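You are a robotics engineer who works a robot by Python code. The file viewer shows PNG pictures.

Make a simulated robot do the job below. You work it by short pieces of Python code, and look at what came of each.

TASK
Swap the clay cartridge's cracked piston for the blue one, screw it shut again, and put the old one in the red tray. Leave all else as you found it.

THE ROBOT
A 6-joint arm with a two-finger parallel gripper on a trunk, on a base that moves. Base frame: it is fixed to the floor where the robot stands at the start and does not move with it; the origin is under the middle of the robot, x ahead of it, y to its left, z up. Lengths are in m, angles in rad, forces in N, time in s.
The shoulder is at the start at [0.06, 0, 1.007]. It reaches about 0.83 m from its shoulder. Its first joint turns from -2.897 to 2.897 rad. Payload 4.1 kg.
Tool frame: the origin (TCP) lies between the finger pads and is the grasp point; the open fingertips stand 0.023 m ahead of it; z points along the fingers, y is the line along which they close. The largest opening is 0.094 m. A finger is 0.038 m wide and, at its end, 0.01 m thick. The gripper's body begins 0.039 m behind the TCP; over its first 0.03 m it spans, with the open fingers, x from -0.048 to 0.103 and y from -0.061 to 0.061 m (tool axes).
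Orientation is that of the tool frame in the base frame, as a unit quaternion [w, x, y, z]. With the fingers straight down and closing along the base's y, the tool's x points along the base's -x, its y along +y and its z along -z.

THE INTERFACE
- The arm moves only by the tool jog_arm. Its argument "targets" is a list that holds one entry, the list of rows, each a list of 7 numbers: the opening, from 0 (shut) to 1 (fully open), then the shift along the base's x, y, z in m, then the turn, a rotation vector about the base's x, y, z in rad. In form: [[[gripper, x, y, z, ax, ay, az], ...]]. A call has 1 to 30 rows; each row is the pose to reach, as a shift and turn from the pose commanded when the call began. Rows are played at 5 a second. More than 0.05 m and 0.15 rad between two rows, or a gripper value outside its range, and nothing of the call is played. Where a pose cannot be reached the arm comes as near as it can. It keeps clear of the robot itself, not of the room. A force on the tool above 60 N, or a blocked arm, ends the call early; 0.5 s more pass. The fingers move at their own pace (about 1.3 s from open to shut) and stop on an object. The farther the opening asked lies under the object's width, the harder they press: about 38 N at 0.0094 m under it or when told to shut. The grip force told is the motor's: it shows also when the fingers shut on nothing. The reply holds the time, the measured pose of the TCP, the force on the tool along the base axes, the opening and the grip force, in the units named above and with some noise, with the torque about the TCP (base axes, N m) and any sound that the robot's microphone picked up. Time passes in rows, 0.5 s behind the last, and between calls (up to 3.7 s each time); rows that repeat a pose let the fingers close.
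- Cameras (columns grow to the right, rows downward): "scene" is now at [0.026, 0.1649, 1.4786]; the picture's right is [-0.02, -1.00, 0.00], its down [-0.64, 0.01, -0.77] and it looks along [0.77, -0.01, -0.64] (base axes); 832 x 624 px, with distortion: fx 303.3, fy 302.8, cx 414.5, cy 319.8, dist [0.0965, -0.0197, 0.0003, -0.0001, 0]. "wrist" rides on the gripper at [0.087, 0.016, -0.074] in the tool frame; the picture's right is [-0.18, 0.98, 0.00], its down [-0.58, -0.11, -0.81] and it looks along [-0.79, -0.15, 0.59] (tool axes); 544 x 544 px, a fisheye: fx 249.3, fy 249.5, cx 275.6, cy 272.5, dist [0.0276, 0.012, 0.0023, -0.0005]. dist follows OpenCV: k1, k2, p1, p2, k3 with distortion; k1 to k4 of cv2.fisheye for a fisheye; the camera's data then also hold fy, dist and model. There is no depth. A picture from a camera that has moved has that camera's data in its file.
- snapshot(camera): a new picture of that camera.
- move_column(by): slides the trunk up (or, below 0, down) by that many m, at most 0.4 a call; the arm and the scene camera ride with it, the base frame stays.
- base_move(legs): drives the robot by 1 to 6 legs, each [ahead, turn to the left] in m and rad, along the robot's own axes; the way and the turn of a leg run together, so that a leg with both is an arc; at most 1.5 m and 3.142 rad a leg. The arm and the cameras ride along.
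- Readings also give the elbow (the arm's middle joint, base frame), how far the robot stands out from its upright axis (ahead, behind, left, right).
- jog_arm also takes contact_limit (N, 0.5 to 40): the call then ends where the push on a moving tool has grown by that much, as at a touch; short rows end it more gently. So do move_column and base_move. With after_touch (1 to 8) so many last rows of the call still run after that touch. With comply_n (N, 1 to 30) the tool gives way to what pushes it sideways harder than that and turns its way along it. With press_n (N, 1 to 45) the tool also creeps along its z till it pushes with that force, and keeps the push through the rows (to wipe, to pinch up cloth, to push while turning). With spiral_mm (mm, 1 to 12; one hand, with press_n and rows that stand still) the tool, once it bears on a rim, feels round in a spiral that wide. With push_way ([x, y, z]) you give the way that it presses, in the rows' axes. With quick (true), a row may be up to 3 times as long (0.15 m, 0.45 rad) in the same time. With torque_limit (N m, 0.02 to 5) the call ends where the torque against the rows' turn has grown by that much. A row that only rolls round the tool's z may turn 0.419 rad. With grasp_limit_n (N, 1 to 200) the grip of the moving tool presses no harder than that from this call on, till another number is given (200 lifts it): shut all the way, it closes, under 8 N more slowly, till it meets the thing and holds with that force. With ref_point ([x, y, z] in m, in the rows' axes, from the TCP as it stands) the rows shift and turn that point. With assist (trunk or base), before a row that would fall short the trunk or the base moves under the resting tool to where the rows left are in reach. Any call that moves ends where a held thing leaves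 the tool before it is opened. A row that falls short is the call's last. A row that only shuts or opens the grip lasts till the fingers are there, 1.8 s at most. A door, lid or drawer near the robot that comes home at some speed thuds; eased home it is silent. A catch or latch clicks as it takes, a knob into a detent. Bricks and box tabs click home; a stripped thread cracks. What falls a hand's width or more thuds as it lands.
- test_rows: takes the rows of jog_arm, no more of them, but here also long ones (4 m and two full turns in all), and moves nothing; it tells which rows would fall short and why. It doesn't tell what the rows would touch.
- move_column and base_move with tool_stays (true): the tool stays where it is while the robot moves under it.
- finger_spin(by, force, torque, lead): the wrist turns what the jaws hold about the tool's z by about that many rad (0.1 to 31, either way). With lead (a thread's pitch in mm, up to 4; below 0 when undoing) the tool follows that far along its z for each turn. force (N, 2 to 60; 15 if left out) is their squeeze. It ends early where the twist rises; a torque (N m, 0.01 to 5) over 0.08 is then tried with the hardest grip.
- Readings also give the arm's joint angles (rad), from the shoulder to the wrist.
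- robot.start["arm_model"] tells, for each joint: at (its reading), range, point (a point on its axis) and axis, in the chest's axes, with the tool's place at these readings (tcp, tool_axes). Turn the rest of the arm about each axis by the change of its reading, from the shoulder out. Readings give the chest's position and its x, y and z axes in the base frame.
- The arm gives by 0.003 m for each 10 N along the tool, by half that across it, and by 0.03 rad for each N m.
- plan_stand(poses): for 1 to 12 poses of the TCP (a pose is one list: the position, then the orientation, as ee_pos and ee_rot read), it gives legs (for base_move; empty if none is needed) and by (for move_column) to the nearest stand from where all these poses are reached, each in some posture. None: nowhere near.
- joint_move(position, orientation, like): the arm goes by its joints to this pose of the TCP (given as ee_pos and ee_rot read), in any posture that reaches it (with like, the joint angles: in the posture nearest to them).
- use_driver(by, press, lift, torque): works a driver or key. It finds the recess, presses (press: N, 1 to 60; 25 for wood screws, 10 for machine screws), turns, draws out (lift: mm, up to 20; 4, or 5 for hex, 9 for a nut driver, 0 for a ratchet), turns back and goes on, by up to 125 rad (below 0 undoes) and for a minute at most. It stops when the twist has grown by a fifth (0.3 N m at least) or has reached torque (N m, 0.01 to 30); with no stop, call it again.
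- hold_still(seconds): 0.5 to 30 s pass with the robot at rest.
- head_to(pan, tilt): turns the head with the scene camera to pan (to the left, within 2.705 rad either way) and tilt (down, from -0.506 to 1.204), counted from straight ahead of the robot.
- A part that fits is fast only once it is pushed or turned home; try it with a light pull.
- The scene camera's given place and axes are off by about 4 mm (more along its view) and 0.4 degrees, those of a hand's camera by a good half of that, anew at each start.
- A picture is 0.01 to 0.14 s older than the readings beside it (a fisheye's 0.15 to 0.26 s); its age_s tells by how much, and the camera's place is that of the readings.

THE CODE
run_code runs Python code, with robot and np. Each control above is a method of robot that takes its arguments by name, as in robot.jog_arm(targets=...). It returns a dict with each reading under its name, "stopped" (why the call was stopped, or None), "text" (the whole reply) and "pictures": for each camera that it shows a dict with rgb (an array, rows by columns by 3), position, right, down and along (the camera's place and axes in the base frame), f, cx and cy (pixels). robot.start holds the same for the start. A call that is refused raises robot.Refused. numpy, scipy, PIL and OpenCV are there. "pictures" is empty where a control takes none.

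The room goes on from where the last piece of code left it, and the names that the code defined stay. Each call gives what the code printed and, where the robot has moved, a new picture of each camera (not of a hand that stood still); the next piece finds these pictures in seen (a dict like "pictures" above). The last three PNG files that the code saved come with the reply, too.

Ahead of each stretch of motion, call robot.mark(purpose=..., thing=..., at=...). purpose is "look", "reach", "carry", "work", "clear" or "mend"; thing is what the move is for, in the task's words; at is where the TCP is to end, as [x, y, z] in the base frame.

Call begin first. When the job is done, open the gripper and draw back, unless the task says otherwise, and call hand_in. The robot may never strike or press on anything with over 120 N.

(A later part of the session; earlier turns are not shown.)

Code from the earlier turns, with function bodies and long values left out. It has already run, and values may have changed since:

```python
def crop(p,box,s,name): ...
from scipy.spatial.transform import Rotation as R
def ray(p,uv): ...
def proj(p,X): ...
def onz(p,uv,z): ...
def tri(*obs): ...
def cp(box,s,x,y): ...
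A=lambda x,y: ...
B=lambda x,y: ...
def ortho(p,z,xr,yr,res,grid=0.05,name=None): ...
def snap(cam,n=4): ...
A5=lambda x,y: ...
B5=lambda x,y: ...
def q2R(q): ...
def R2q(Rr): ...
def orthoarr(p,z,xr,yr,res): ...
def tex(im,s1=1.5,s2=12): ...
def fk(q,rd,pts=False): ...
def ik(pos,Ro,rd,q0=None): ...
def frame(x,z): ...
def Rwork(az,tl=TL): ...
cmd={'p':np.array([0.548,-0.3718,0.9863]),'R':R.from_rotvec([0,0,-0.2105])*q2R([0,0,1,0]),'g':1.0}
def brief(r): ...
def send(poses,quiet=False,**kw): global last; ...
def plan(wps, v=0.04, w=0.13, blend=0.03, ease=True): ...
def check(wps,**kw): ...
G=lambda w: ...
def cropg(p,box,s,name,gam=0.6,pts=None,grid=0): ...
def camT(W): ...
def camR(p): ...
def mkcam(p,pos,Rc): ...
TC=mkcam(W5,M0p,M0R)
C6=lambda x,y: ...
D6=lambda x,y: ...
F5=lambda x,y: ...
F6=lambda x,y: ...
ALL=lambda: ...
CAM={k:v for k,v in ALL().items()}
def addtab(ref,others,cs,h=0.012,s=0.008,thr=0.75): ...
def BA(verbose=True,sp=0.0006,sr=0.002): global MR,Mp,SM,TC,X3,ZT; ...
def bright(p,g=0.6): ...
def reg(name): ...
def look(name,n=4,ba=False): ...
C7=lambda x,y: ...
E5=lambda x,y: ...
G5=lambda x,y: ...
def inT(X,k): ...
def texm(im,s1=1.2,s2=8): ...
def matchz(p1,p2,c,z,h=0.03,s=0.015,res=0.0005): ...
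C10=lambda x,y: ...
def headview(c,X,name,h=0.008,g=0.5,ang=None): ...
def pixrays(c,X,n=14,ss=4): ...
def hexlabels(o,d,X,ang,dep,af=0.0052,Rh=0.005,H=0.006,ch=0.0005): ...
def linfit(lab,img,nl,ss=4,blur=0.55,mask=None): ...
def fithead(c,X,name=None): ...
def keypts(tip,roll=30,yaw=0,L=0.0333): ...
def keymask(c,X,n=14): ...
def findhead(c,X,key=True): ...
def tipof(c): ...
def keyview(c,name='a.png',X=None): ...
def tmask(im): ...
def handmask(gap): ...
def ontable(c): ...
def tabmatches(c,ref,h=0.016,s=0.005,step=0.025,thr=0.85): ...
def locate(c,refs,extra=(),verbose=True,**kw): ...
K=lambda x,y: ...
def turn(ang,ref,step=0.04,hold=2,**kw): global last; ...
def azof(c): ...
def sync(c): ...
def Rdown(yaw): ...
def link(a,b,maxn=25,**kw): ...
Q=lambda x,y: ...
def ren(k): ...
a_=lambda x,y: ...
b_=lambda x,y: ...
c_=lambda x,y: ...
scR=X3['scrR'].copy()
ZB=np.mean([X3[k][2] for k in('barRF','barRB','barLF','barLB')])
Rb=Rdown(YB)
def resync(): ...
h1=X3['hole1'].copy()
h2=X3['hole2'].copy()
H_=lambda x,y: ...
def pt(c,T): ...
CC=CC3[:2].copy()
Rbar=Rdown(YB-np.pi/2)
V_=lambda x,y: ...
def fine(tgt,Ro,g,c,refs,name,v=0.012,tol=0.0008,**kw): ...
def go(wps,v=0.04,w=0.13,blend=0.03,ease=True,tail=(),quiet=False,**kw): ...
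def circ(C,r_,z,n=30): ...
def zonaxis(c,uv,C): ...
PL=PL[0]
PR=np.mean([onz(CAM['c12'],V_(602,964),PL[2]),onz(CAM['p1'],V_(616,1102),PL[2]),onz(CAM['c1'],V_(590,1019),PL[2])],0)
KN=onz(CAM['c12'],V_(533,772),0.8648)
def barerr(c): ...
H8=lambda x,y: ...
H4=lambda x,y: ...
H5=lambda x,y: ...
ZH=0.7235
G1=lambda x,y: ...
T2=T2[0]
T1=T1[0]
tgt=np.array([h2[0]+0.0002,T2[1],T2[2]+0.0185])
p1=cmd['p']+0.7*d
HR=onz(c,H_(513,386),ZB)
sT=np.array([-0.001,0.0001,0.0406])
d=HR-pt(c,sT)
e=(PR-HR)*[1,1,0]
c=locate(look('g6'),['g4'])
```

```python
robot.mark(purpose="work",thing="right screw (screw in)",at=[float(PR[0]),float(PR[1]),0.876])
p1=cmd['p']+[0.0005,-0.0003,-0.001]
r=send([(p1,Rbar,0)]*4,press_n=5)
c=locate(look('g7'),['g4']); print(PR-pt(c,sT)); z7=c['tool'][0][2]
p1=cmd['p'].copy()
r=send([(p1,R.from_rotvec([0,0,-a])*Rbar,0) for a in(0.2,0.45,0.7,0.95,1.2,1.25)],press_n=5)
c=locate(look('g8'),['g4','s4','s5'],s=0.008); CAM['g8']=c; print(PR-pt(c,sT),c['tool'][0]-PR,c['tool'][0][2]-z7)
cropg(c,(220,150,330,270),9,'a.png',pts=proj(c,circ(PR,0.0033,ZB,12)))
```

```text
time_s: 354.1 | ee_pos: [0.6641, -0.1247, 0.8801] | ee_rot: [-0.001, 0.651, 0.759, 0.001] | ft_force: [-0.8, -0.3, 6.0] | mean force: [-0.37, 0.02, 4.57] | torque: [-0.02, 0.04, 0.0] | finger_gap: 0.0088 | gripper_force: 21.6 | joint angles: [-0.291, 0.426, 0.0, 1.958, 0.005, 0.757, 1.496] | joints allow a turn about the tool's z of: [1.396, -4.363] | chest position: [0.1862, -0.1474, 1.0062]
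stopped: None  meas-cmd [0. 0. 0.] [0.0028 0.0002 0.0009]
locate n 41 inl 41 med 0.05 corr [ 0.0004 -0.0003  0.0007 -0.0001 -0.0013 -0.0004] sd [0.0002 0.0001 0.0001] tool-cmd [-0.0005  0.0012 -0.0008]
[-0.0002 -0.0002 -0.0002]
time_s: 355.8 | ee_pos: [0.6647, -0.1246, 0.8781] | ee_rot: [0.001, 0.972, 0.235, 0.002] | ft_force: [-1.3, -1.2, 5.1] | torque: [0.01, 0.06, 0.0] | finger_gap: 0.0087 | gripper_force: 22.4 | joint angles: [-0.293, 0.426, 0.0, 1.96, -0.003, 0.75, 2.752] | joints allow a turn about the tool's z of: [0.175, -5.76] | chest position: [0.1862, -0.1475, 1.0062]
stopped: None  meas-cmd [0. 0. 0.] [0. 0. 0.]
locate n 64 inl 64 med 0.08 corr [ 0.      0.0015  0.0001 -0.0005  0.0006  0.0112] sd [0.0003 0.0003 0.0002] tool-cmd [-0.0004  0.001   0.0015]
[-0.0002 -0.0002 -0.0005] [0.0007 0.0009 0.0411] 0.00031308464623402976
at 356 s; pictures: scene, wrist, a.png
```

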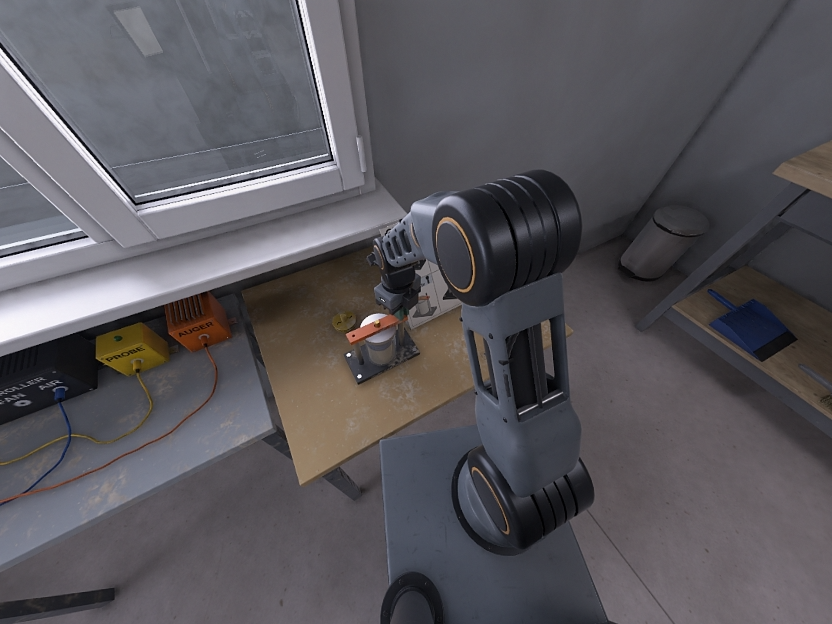

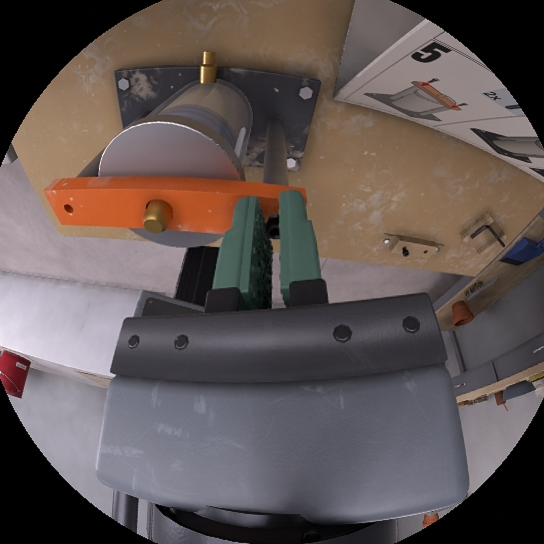

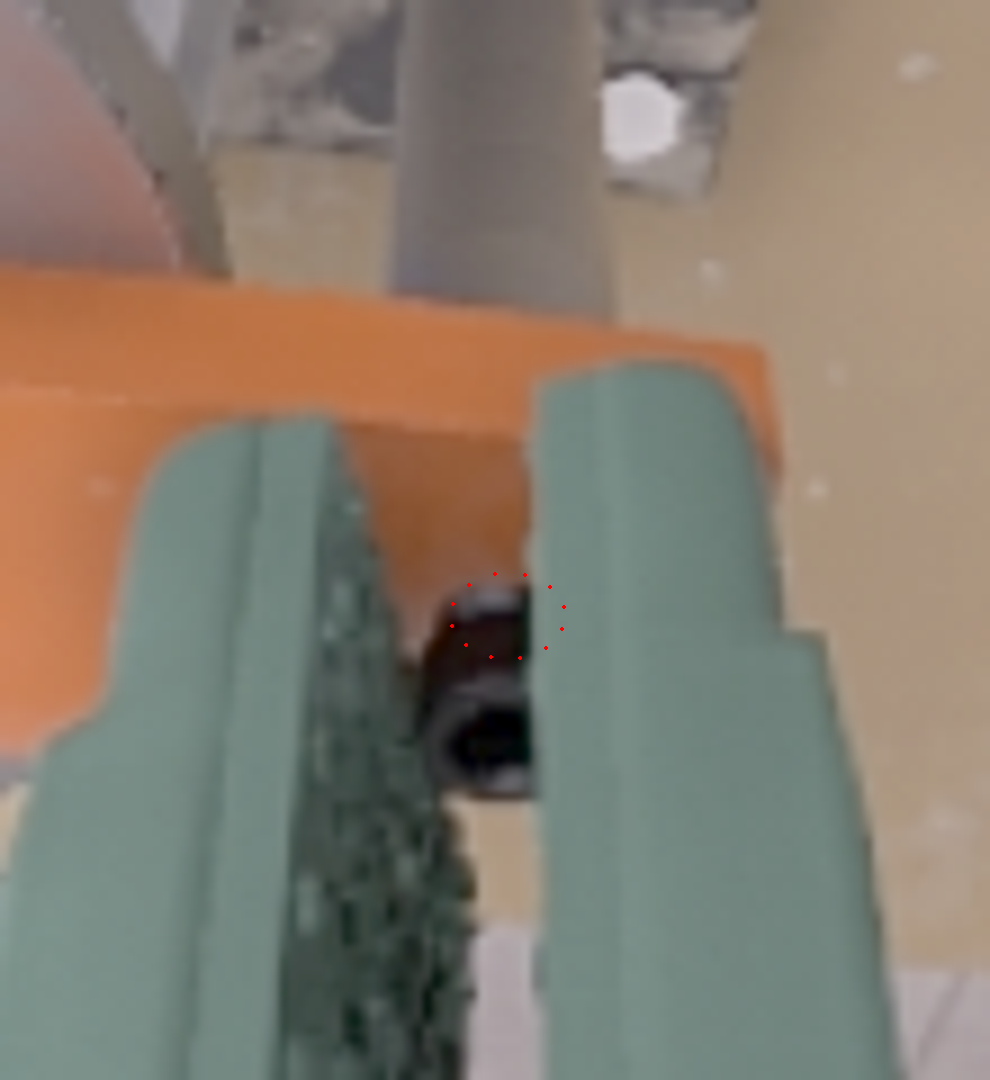

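```python
r=robot.finger_spin(by=24,force=20,lead=1.0); last=r; brief(r); print(r['stopped']); resync()
c=locate(look('g9'),['g4','s4','s1','g8'],s=0.008); CAM['g9']=c; print(c['tool'][0]-PR,c['tool'][0][2]-0.023-ZB)
cropg(c,(220,150,330,270),9,'a.png',pts=proj(c,[scR+[0,0,z] for z in(0,0.0025,0.005)]))
```

```text
time_s: 422.5 | ee_pos: [0.6636, -0.1241, 0.8751] | ee_rot: [0.0, 0.077, 0.997, 0.001] | ft_force: [0.3, 1.5, 0.8] | mean force: [-0.11, -0.25, 0.63] | torque: [-0.03, 0.0, -0.05] | finger_gap: 0.0159 | gripper_force: 0.1 | joint angles: [-0.29, 0.433, 0.0, 1.962, 0.003, 0.747, 0.23] | chest position: [0.1865, -0.1474, 1.0061] | fingers rolled: 21.031 | strokes: 12 | stopped: it turns too hard, or the strokes slip, at about 0.15 N m
it turns too hard, or the strokes slip, at about 0.15 N m
locate n 194 inl 190 med 0.09 corr [ 0.0012  0.0003 -0.0004 -0.0013  0.     -0.0006] sd [0.0001 0.0001 0.0001] tool-cmd [-0.0001  0.0001  0.0002]
[-0.0001  0.0005  0.0368] 0.00030476097767317967
at 423 s; pictures: scene, wrist, a.png
```

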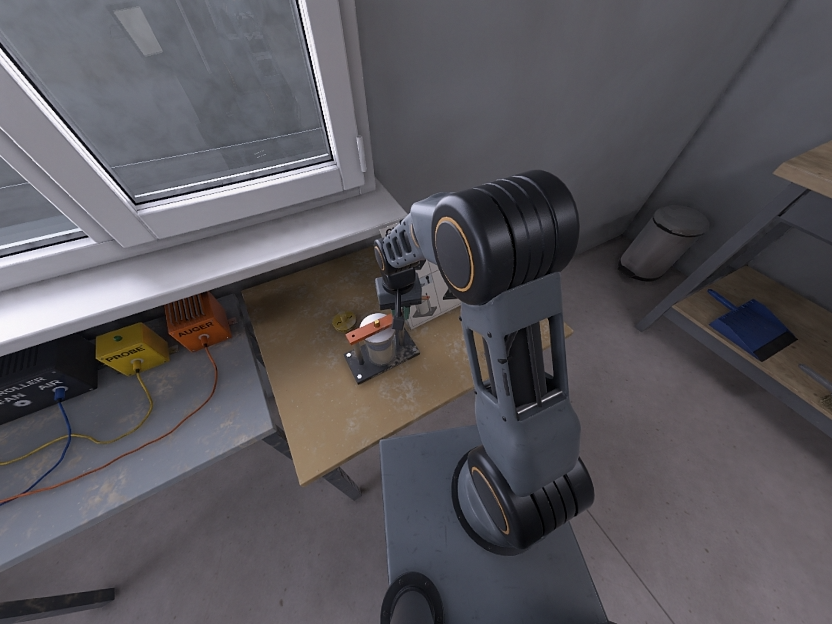

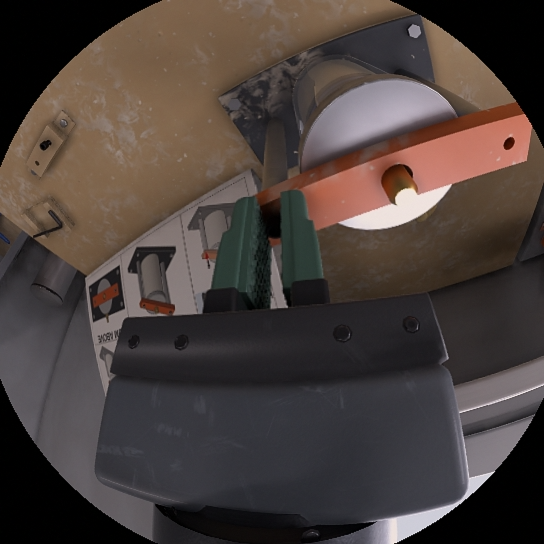

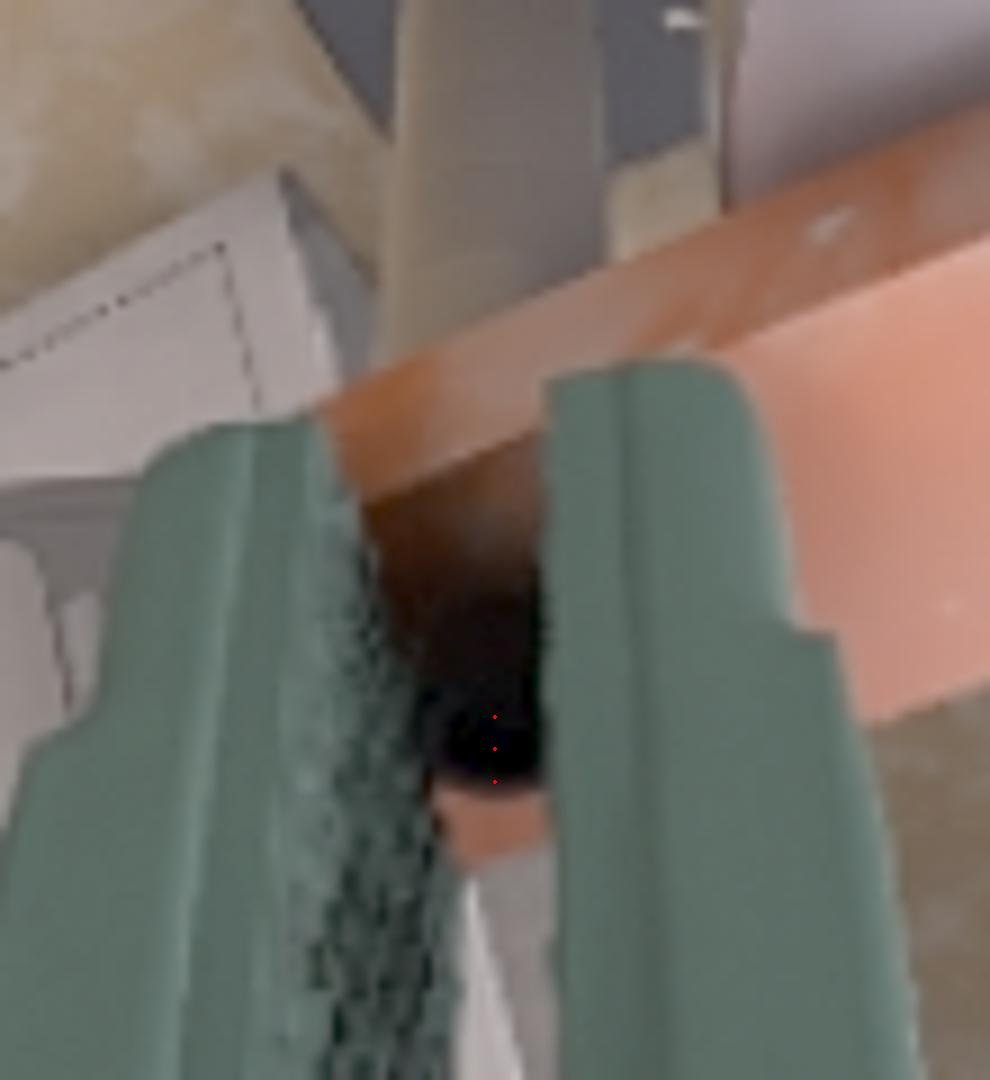

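```python
sync(c); p1=cmd['p'].copy()
robot.mark(purpose="clear",thing="right screw",at=list(map(float,p1+[0,0,0.025])))
r=go([(p1+[0,0,0.008],None,G(0.02)),(p1+[0,0,0.025],Rb,G(0.02))],v=0.012,tail=[G(0.02)]*2,quiet=True)
c=locate(look('g10',8),['s1','s2'],s=0.008); CAM['g10']=c
for k in('s1','s2','g10'):
    X=findhead(CAM[k],scR,key=False); print(k,X,zonaxis(CAM[k],proj(CAM[k],X),PR))
cropg(c,(230,130,520,260),5,'a.png',pts=proj(c,circ(PL,0.0033,ZB,12)+[scR]+[X3[k] for k in('barLF','barLB','barRF','barRB')]))
```

```text
locate n 192 inl 192 med 0.05 corr [-0.0001  0.0002 -0.0002  0.0004  0.0006 -0.0025] sd [0.0001 0.     0.    ] tool-cmd [ 0.0005 -0.0004  0.    ]
s1 [ 0.6638 -0.1243  0.857 ] [ 0.6636 -0.1243  0.8572]
s2 [ 0.6637 -0.1244  0.857 ] [ 0.6636 -0.1244  0.8571]
g10 [ 0.6646 -0.1243  0.857 ] [ 0.6636 -0.1242  0.8583]
at 424 s; pictures: scene, wrist, a.png
```

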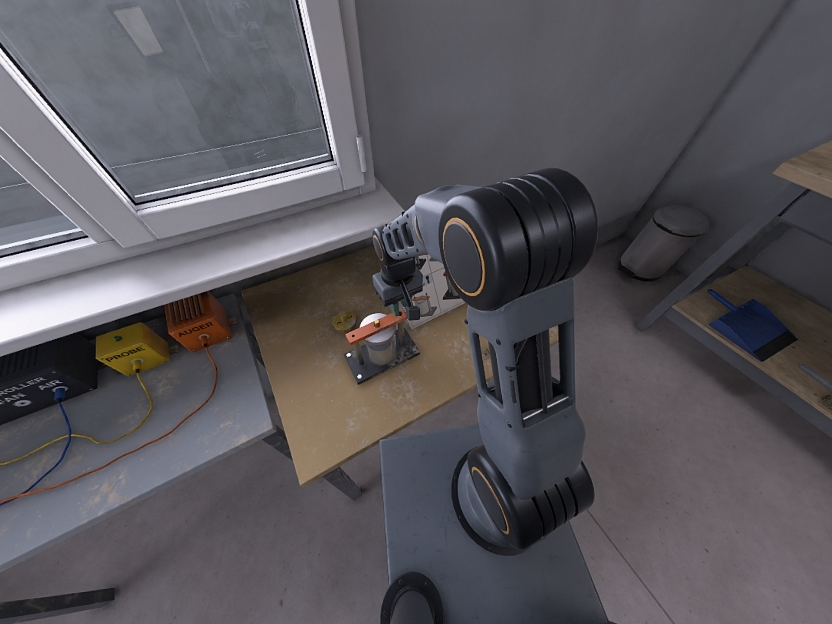

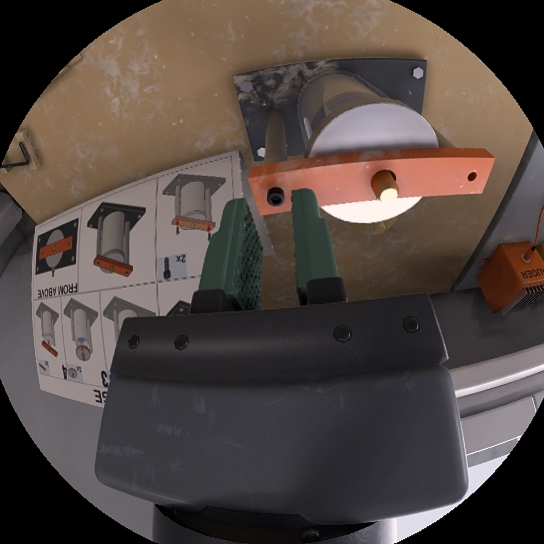

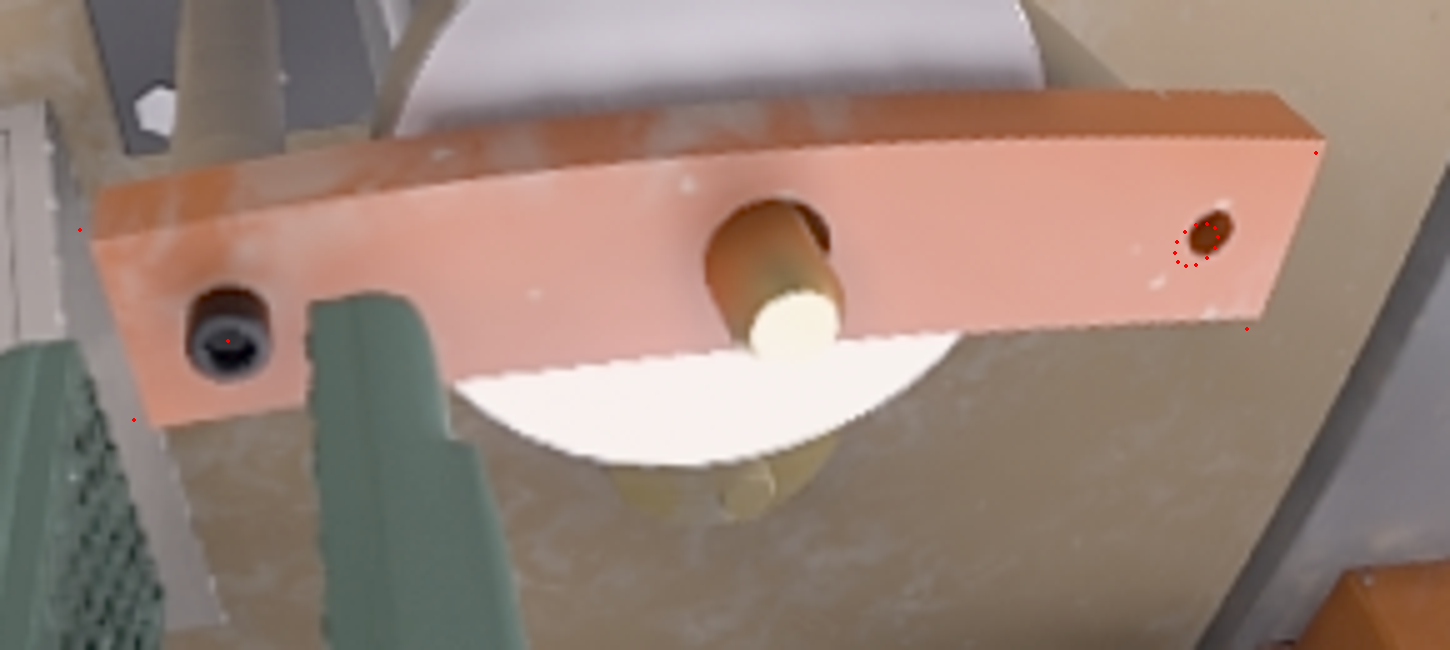

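```python
G10=lambda x,y:cp((230,130),5,x,y)
robot.mark(purpose="mend",thing="clamp bar (line up its holes)",at=[float(CC[0]),float(CC[1]),0.867])
sync(c); r=go([([CC[0],CC[1],0.90],Rbar,G(0.04)),([CC[0],CC[1],0.882],Rbar,G(0.04))],w=0.148,blend=0.008,tail=[G(0.04)]*2,quiet=True)
c=locate(look('m1',8),['b13','c12'],s=0.008); CAM['m1']=c
cropg(c,(170,40,380,320),5,'a.png',pts=proj(c,circ(PL,0.0033,ZB,12)+[KN,scR]+[X3[k] for k in('barLF','barLB','barRF','barRB')]))
```

```text
locate n 127 inl 123 med 0.04 corr [ 0.0009  0.      0.0004 -0.0003 -0.0009  0.0002] sd [0.0001 0.0001 0.    ] tool-cmd [ 0.0002 -0.0003 -0.0004]
at 428 s; pictures: scene, wrist, a.png
```

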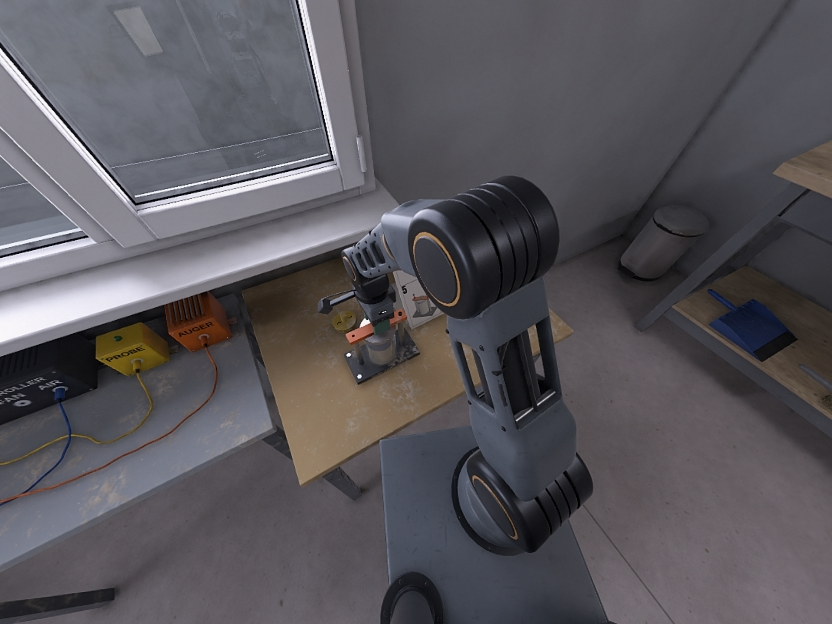

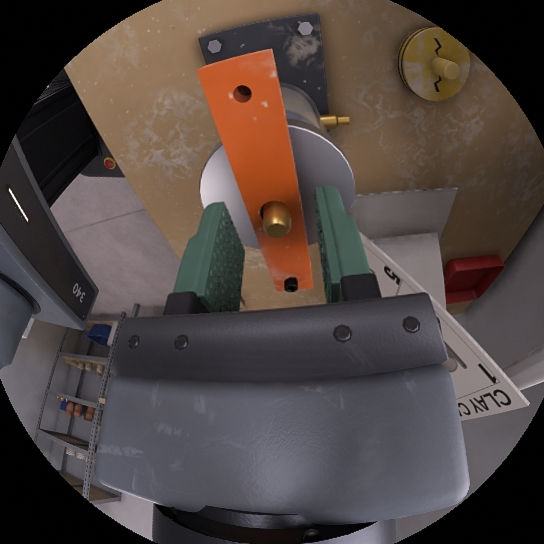

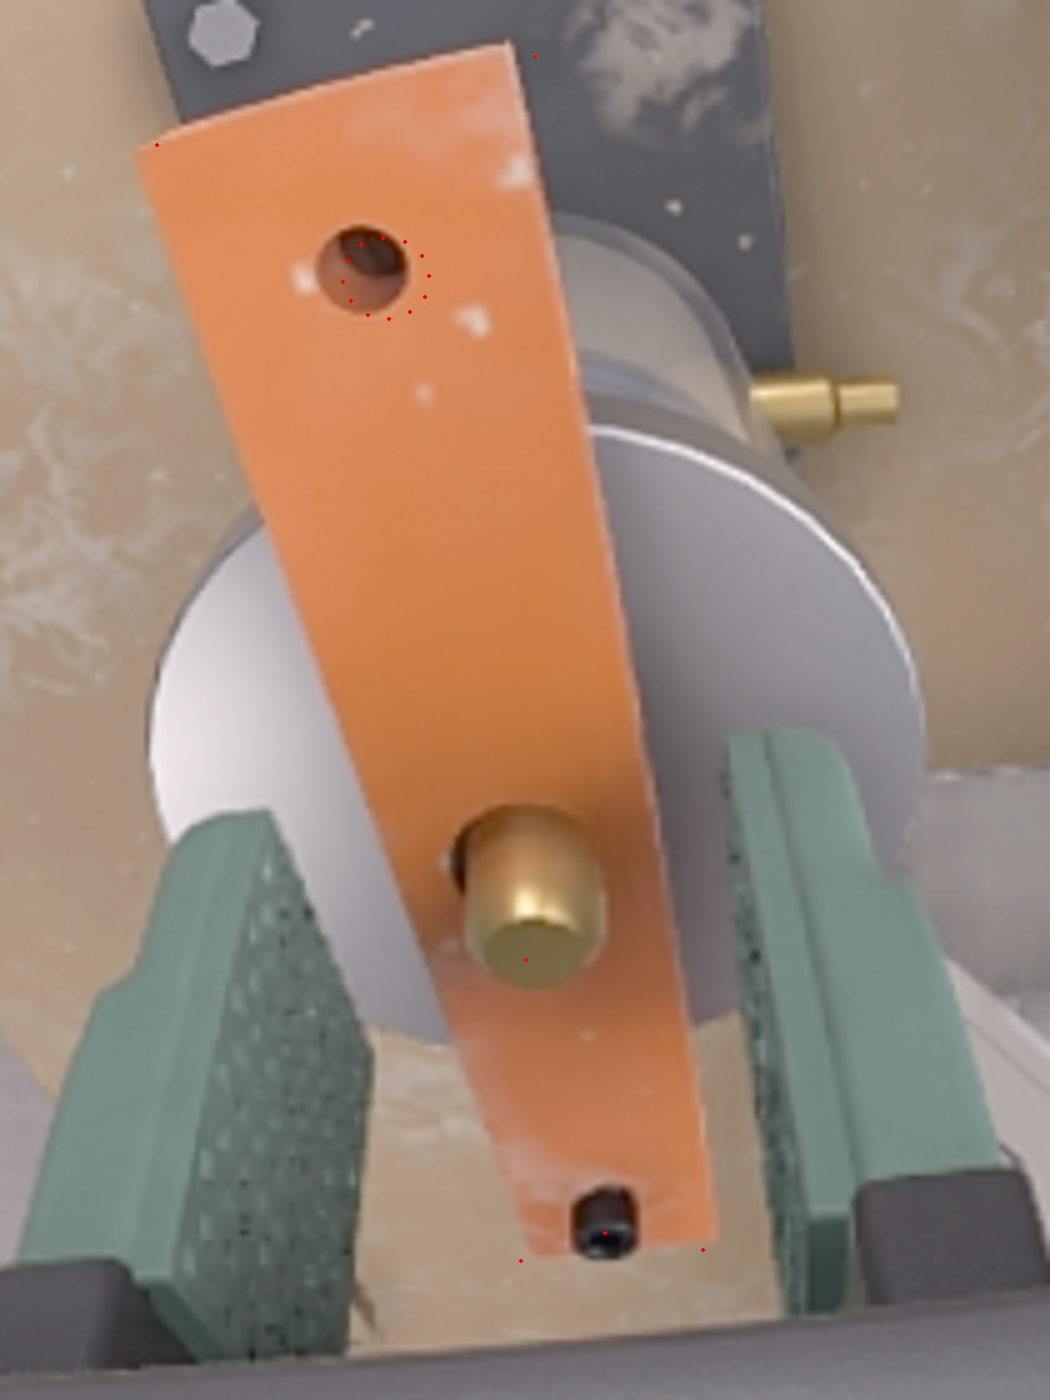

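```python
M1=lambda x,y:cp((170,40),5,x,y); g=CAM['g10']
for n,a,b in(('barLF',(133,152),(1326,139)),('barLB',(512,45),(1260,318)),('barRF',(535,1257),(92,241)),('barRB',(718,1240),(149,428))):
    X,e=tri((c,M1(*a)),(g,G10(*b))); print(n,X-X3[n],e)
print(tri((c,M1(363,270)),(g,G10(1210,233)))[0]-[*PL[:2],ZB])
X=findhead(c,scR+[0,0,0.001],key=False); Y=findhead(g,scR+[0,0,0.001],key=False); print(tri((c,proj(c,X)),(g,proj(g,Y))),scR)
print(tri((c,M1(534,955)),(g,G10(794,326)))[0]-X3['fit'])
```

```text
barLF [-0.0021 -0.0001  0.0003] [array([-0.77, -0.25]), array([-0.39,  0.26])]
barLB [-0.0018  0.001  -0.    ] [array([-0.77, -0.37]), array([-0.31,  0.28])]
barRF [ 0.002   0.0011 -0.0003] [array([-0.22, -0.18]), array([-0.12,  0.36])]
barRB [ 0.0021  0.0016 -0.0008] [array([-0.07, -0.07]), array([-0.03,  0.12])]
[-0.0019  0.001   0.0001]
(array([ 0.6636, -0.1243,  0.8585]), [array([-0.11, -0.09]), array([-0.06,  0.17])]) [ 0.6636 -0.1242  0.857 ]
[0.0006 0.     0.0003]
at 428 s; pictures: none, as the robot has not moved
```

```python
BC=(PL+PR)/2; YB=np.arctan2(*((PR-PL)[[0,1]]*[1,-1])); Rbar=Rdown(YB-np.pi/2); Rb=Rdown(YB); print(np.degrees(YB))
sync(c); tgt=np.array([BC[0],BC[1]+0.001,0.868])
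r=go([(tgt,Rbar,G(0.034))],v=0.008,tail=[0,0],grasp_limit_n=10)
c=locate(look('m2'),['m1','b11']); CAM['m2']=c; print(c['tool'][0]-tgt,(c['tool'][1]*Rbar.inv()).as_rotvec())
cropg(c,(170,40,380,320),5,'a.png',pts=proj(c,circ(PL,0.0033,ZB,12)+[KN,scR]+[X3[k] for k in('barLF','barLB','barRF','barRB')]))
```

```text
8.560441728327808
time_s: 429.9 | ee_pos: [0.6544, -0.0633, 0.8678] | ee_rot: [0.002, 0.652, 0.758, -0.001] | ft_force: [-0.9, -0.8, 0.3] | mean force: [0.13, 0.07, 0.08] | torque: [0.01, 0.01, 0.01] | finger_gap: 0.0281 | gripper_force: 11.9 | joint angles: [-0.443, 0.449, 0.0, 1.965, -0.003, 0.726, 1.658] | joints allow a turn about the tool's z of: [1.222, -4.538] | chest position: [0.1865, -0.1474, 1.0061]
stopped: None  meas-cmd [ 0.     -0.0012 -0.0002] [-0.0041 -0.0017  0.0007]
locate n 124 inl 122 med 0.04 corr [-0.0005  0.0017  0.0007  0.0004  0.0004  0.0013] sd [0.0001 0.0001 0.    ] tool-cmd [-0.0005  0.0006 -0.0001]
[-0.0005  0.0006 -0.0001] [-0.0021 -0.0023  0.0002]
at 430 s; pictures: scene, wrist, a.png
```

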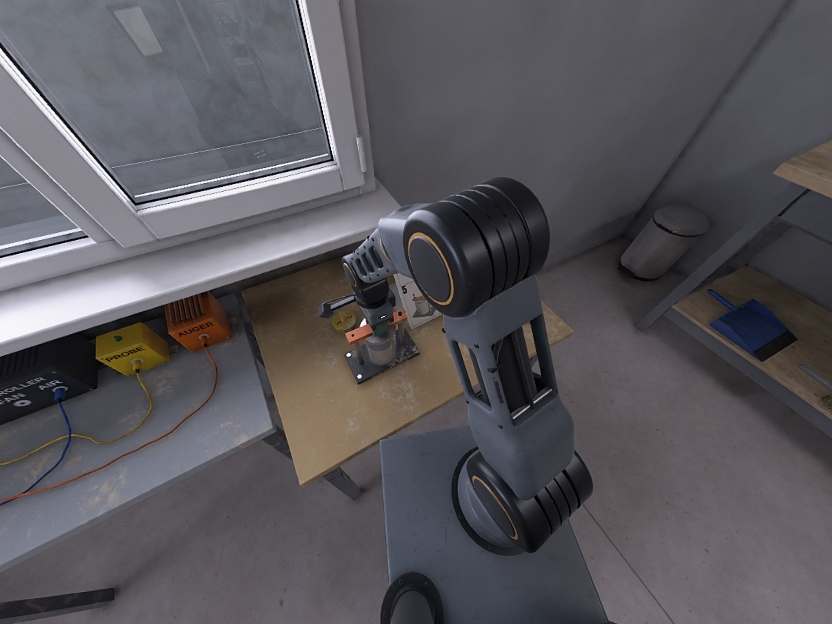

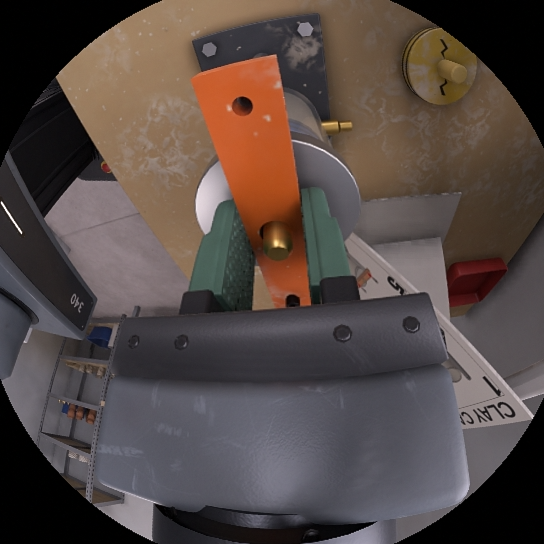

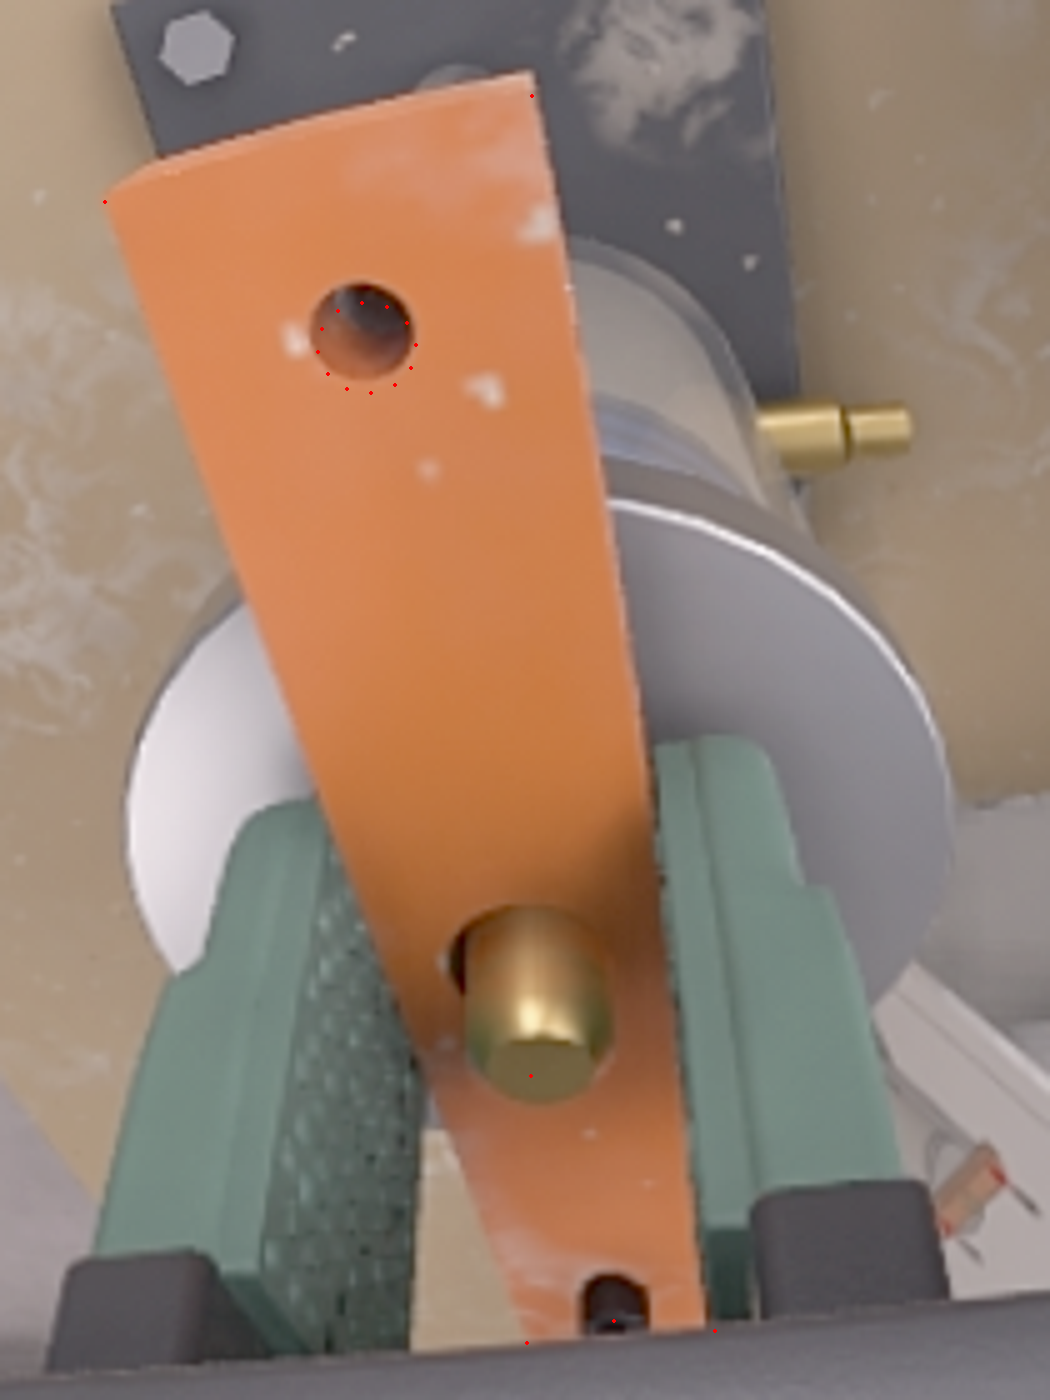

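```python
hT=inT(onz(c,M1(362,331),ZB),'m2'); d=(PL-pt(c,hT))*[1,1,0]; print(d)
for i in range(2):
    p1=cmd['p']+d
    r=send([(p1,cmd['R'],0)]*2,quiet=True)
    c=locate(look('m3'),['m2']); d=(PL-pt(c,hT))*[1,1,0]; print(d,(c['tool'][1]*Rbar.inv()).as_rotvec())
    if np.linalg.norm(d)<0.0006: break
r=send([(p1,cmd['R'],G(0.036))]*2)
c=locate(look('m4'),['m2']); CAM['m4']=c
cropg(c,(170,40,380,320),5,'a.png',pts=proj(c,circ(PL,0.0033,ZB,12)+[KN,scR]+[X3[k] for k in('barLF','barLB','barRF','barRB')]))
```

```text
[ 0.0002 -0.0013 -0.    ]
locate n 63 inl 62 med 0.03 corr [ 0.0002  0.0012 -0.0007  0.0014 -0.0001  0.0026] sd [0.0001 0.0001 0.    ] tool-cmd [-0.0007  0.0016 -0.0001]
[ 0.0002 -0.0011 -0.    ] [-0.002  -0.0025  0.0004]
locate n 61 inl 60 med 0.03 corr [ 0.0009  0.0013  0.0006 -0.      0.0004  0.0014] sd [0.0001 0.0002 0.    ] tool-cmd [-0.0005  0.0014 -0.0001]
[-0.0002  0.0002 -0.    ] [-0.0022 -0.0021  0.0003]
time_s: 431.9 | ee_pos: [0.6536, -0.0645, 0.868] | ee_rot: [0.002, 0.652, 0.758, -0.001] | ft_force: [0.0, 0.2, 0.0] | mean force: [-0.03, 0.04, -0.17] | torque: [0.0, -0.01, -0.03] | finger_gap: 0.0359 | gripper_force: 0.0 | joint angles: [-0.438, 0.447, 0.0, 1.967, -0.003, 0.726, 1.653] | joints allow a turn about the tool's z of: [1.222, -4.538] | chest position: [0.1865, -0.1474, 1.0061]
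stopped: None  meas-cmd [-0.0012 -0.      0.    ] [-0.0041 -0.0017  0.0007]
locate n 60 inl 60 med 0.04 corr [ 0.0007  0.0007  0.0007  0.0004 -0.      0.0013] sd [0.0001 0.0002 0.    ] tool-cmd [-0.0007  0.0008 -0.0002]
at 432 s; pictures: scene, wrist, a.png
```

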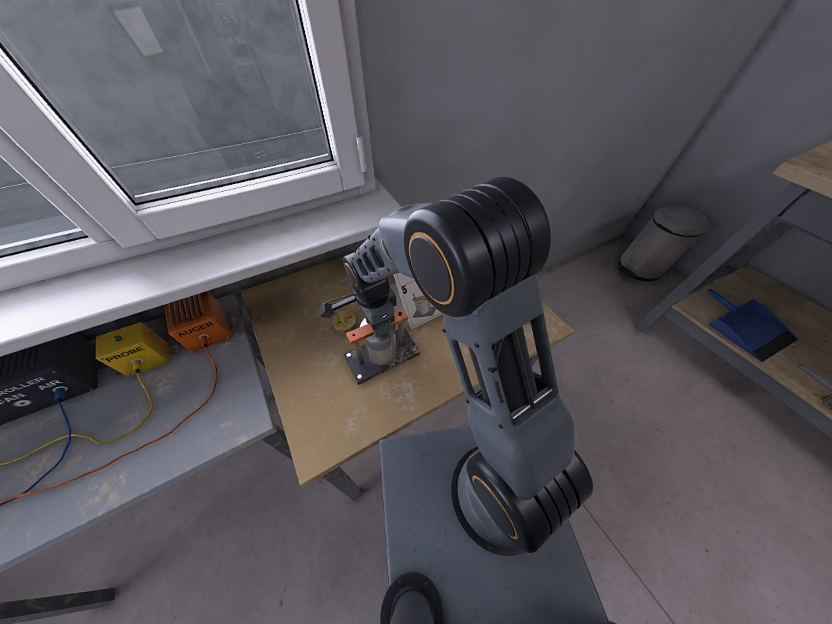

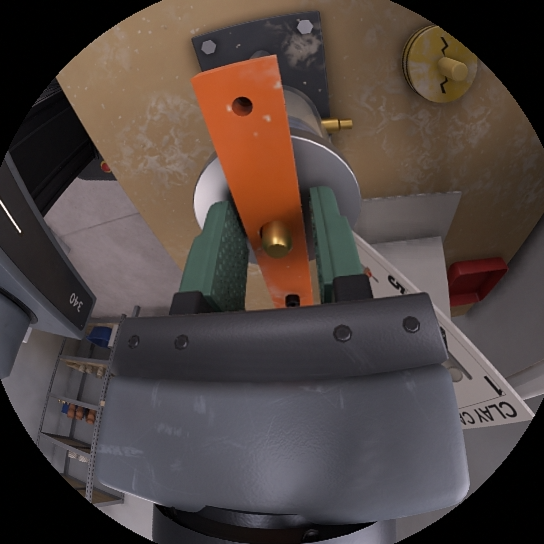

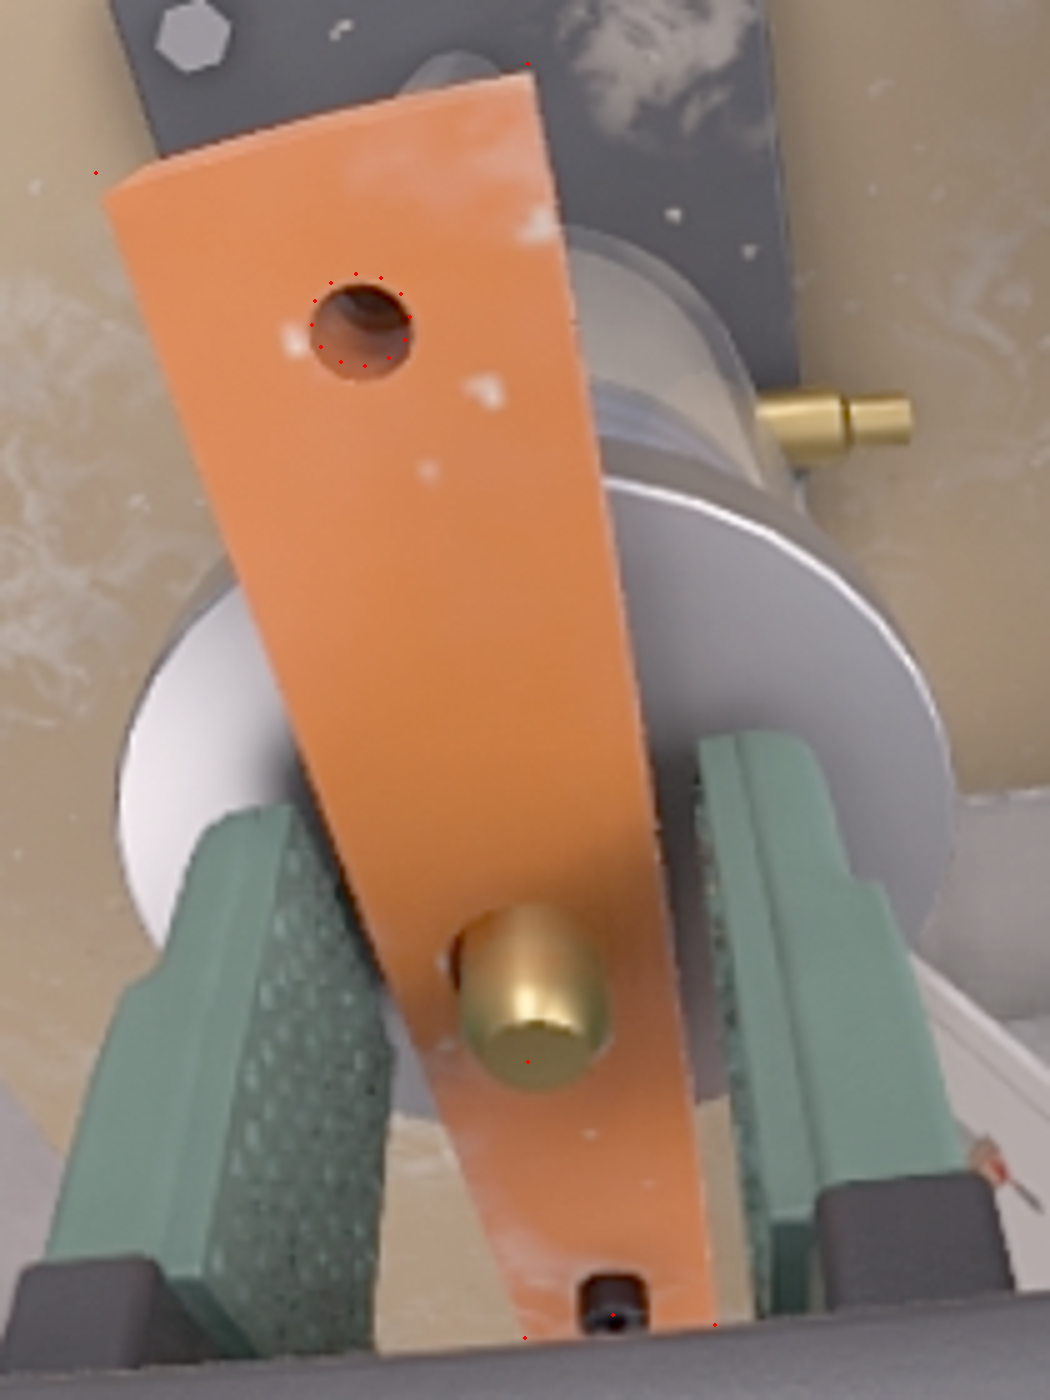

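```python
sync(c); p1=cmd['p'].copy()
robot.mark(purpose="reach",thing="left screw in the block",at=[float(h1[0]),float(h1[1]),ZH+0.019])
r=go([(p1+[0,0,0.02],None,G(0.036))],v=0.012,quiet=True)
r=go([(p1+[0,0,0.036],None,None),([0.63,-0.12,0.908],Rbar,G(0.03)),([h1[0]+0.01,h1[1]+0.05,0.87],Rbar,G(0.02)),([h1[0],h1[1],ZH+0.023+0.005],Rbar,None)],blend=0.05,tail=[G(0.02)]*2,quiet=True)
c=locate(look('e1'),['g1','h1','W5'],h=0.012,s=0.008); CAM['e1']=c
tgt=np.array([h1[0],T1[1],T1[2]+0.019])
sync(c); go([(tgt,Rbar,G(0.016))],v=0.008,tail=[G(0.016)]*2,quiet=True)
c=locate(look('e2'),['e1'],h=0.012); d=tgt-c['tool'][0]; print(d,(c['tool'][1]*Rbar.inv()).as_rotvec())
p1=cmd['p']+0.6*d
r=send([(p1,Rbar,G(0.016)),(p1,Rbar,0)],grasp_limit_n=22)
c=locate(look('e3'),['e1'],h=0.012); CAM['e3']=c; print(inT(T1,'e3'),inT(h1,'e3'),(c['tool'][1]*Rbar.inv()).as_rotvec())
sT=inT(h1-[0,0,0.0118],'e3'); sT[1]=0
robot.mark(purpose="carry",thing="left screw into the bar",at=[float(PL[0]),float(PL[1]),0.881])
sync(c); r=go([(cmd['p']+[0,0,0.018],None,0)],v=0.008,quiet=True)
PLb=np.array([*PL[:2],ZB])
r=go([([h1[0]+0.015,h1[1]+0.08,0.905],Rbar,0),([PL[0]-0.004,PL[1]-0.015,0.93],Rbar,0),(PLb+[0,0,sT[2]+0.007],Rbar,0)],blend=0.05,tail=[0,0])
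c=locate(look('e4'),['b13','c12','l1'],s=0.008); CAM['e4']=c; print(PLb-pt(c,sT),(c['tool'][1]*Rbar.inv()).as_rotvec())
cropg(c,(220,150,330,270),9,'a.png',pts=np.vstack([proj(c,circ(PL,0.0033,ZB,12)),proj(TC,circ(sT,0.0026,sT[2],8)+circ(inT(T1,'e3')*[1,0,1],0.0048,inT(T1,'e3')[2],12))]))
```

```text
locate n 58 inl 54 med 0.16 corr [ 0.0018 -0.0009  0.0003 -0.003   0.0005 -0.0026] sd [0.0001 0.0001 0.0001] tool-cmd [ 0.0006 -0.0024 -0.001 ]
locate n 31 inl 31 med 0.07 corr [-0.001  -0.0002 -0.0005 -0.0036  0.0007 -0.0008] sd [0.0001 0.0001 0.0001] tool-cmd [-0.0001  0.001   0.001 ]
[ 0.0001 -0.001  -0.001 ] [ 0.005  -0.0034 -0.0025]
time_s: 438.9 | ee_pos: [0.5577, -0.3648, 0.7432] | ee_rot: [-0.001, 0.653, 0.758, 0.004] | ft_force: [0.3, -0.8, 0.2] | torque: [-0.02, 0.02, 0.0] | finger_gap: 0.0091 | gripper_force: 20.3 | joint angles: [0.375, 0.688, 0.0, 2.112, 0.024, 0.342, 0.813] | joints allow a turn about the tool's z of: [2.094, -3.84] | chest position: [0.1865, -0.1475, 1.0061]
stopped: None  meas-cmd [-0.0002 -0.0005  0.0012] [ 0.0074 -0.0037 -0.0009]
locate n 30 inl 30 med 0.07 corr [ 0.0009  0.0003 -0.0001 -0.0025  0.001  -0.0026] sd [0.0001 0.0001 0.0001] tool-cmd [-0.0004  0.0006  0.0004]
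[-0.     -0.0005  0.0188] [-0.0009  0.0002  0.0302] [ 0.0049 -0.0032 -0.0028]
time_s: 443.7 | ee_pos: [0.6442, -0.002, 0.9019] | ee_rot: [0.0, 0.651, 0.759, 0.0] | ft_force: [-0.7, 0.9, -0.6] | mean force: [-0.01, -0.15, -0.29] | torque: [0.01, 0.02, 0.02] | finger_gap: 0.009 | gripper_force: 20.6 | joint angles: [-0.588, 0.401, 0.0, 1.911, 0.0, 0.829, 1.796] | joints allow a turn about the tool's z of: [1.222, -4.712] | chest position: [0.1865, -0.1474, 1.0061]
stopped: None  meas-cmd [-0.001  -0.0003  0.0009] [0.     0.     0.0035]
locate n 143 inl 127 med 0.05 corr [-0.0003 -0.0002  0.0003 -0.0022 -0.0004  0.002 ] sd [0.0001 0.0001 0.0001] tool-cmd [-0.0016  0.0018  0.0015]
[ 0.0015 -0.0009 -0.0085] [-0.0008  0.      0.0049]
at 444 s; pictures: scene, wrist, a.png
```

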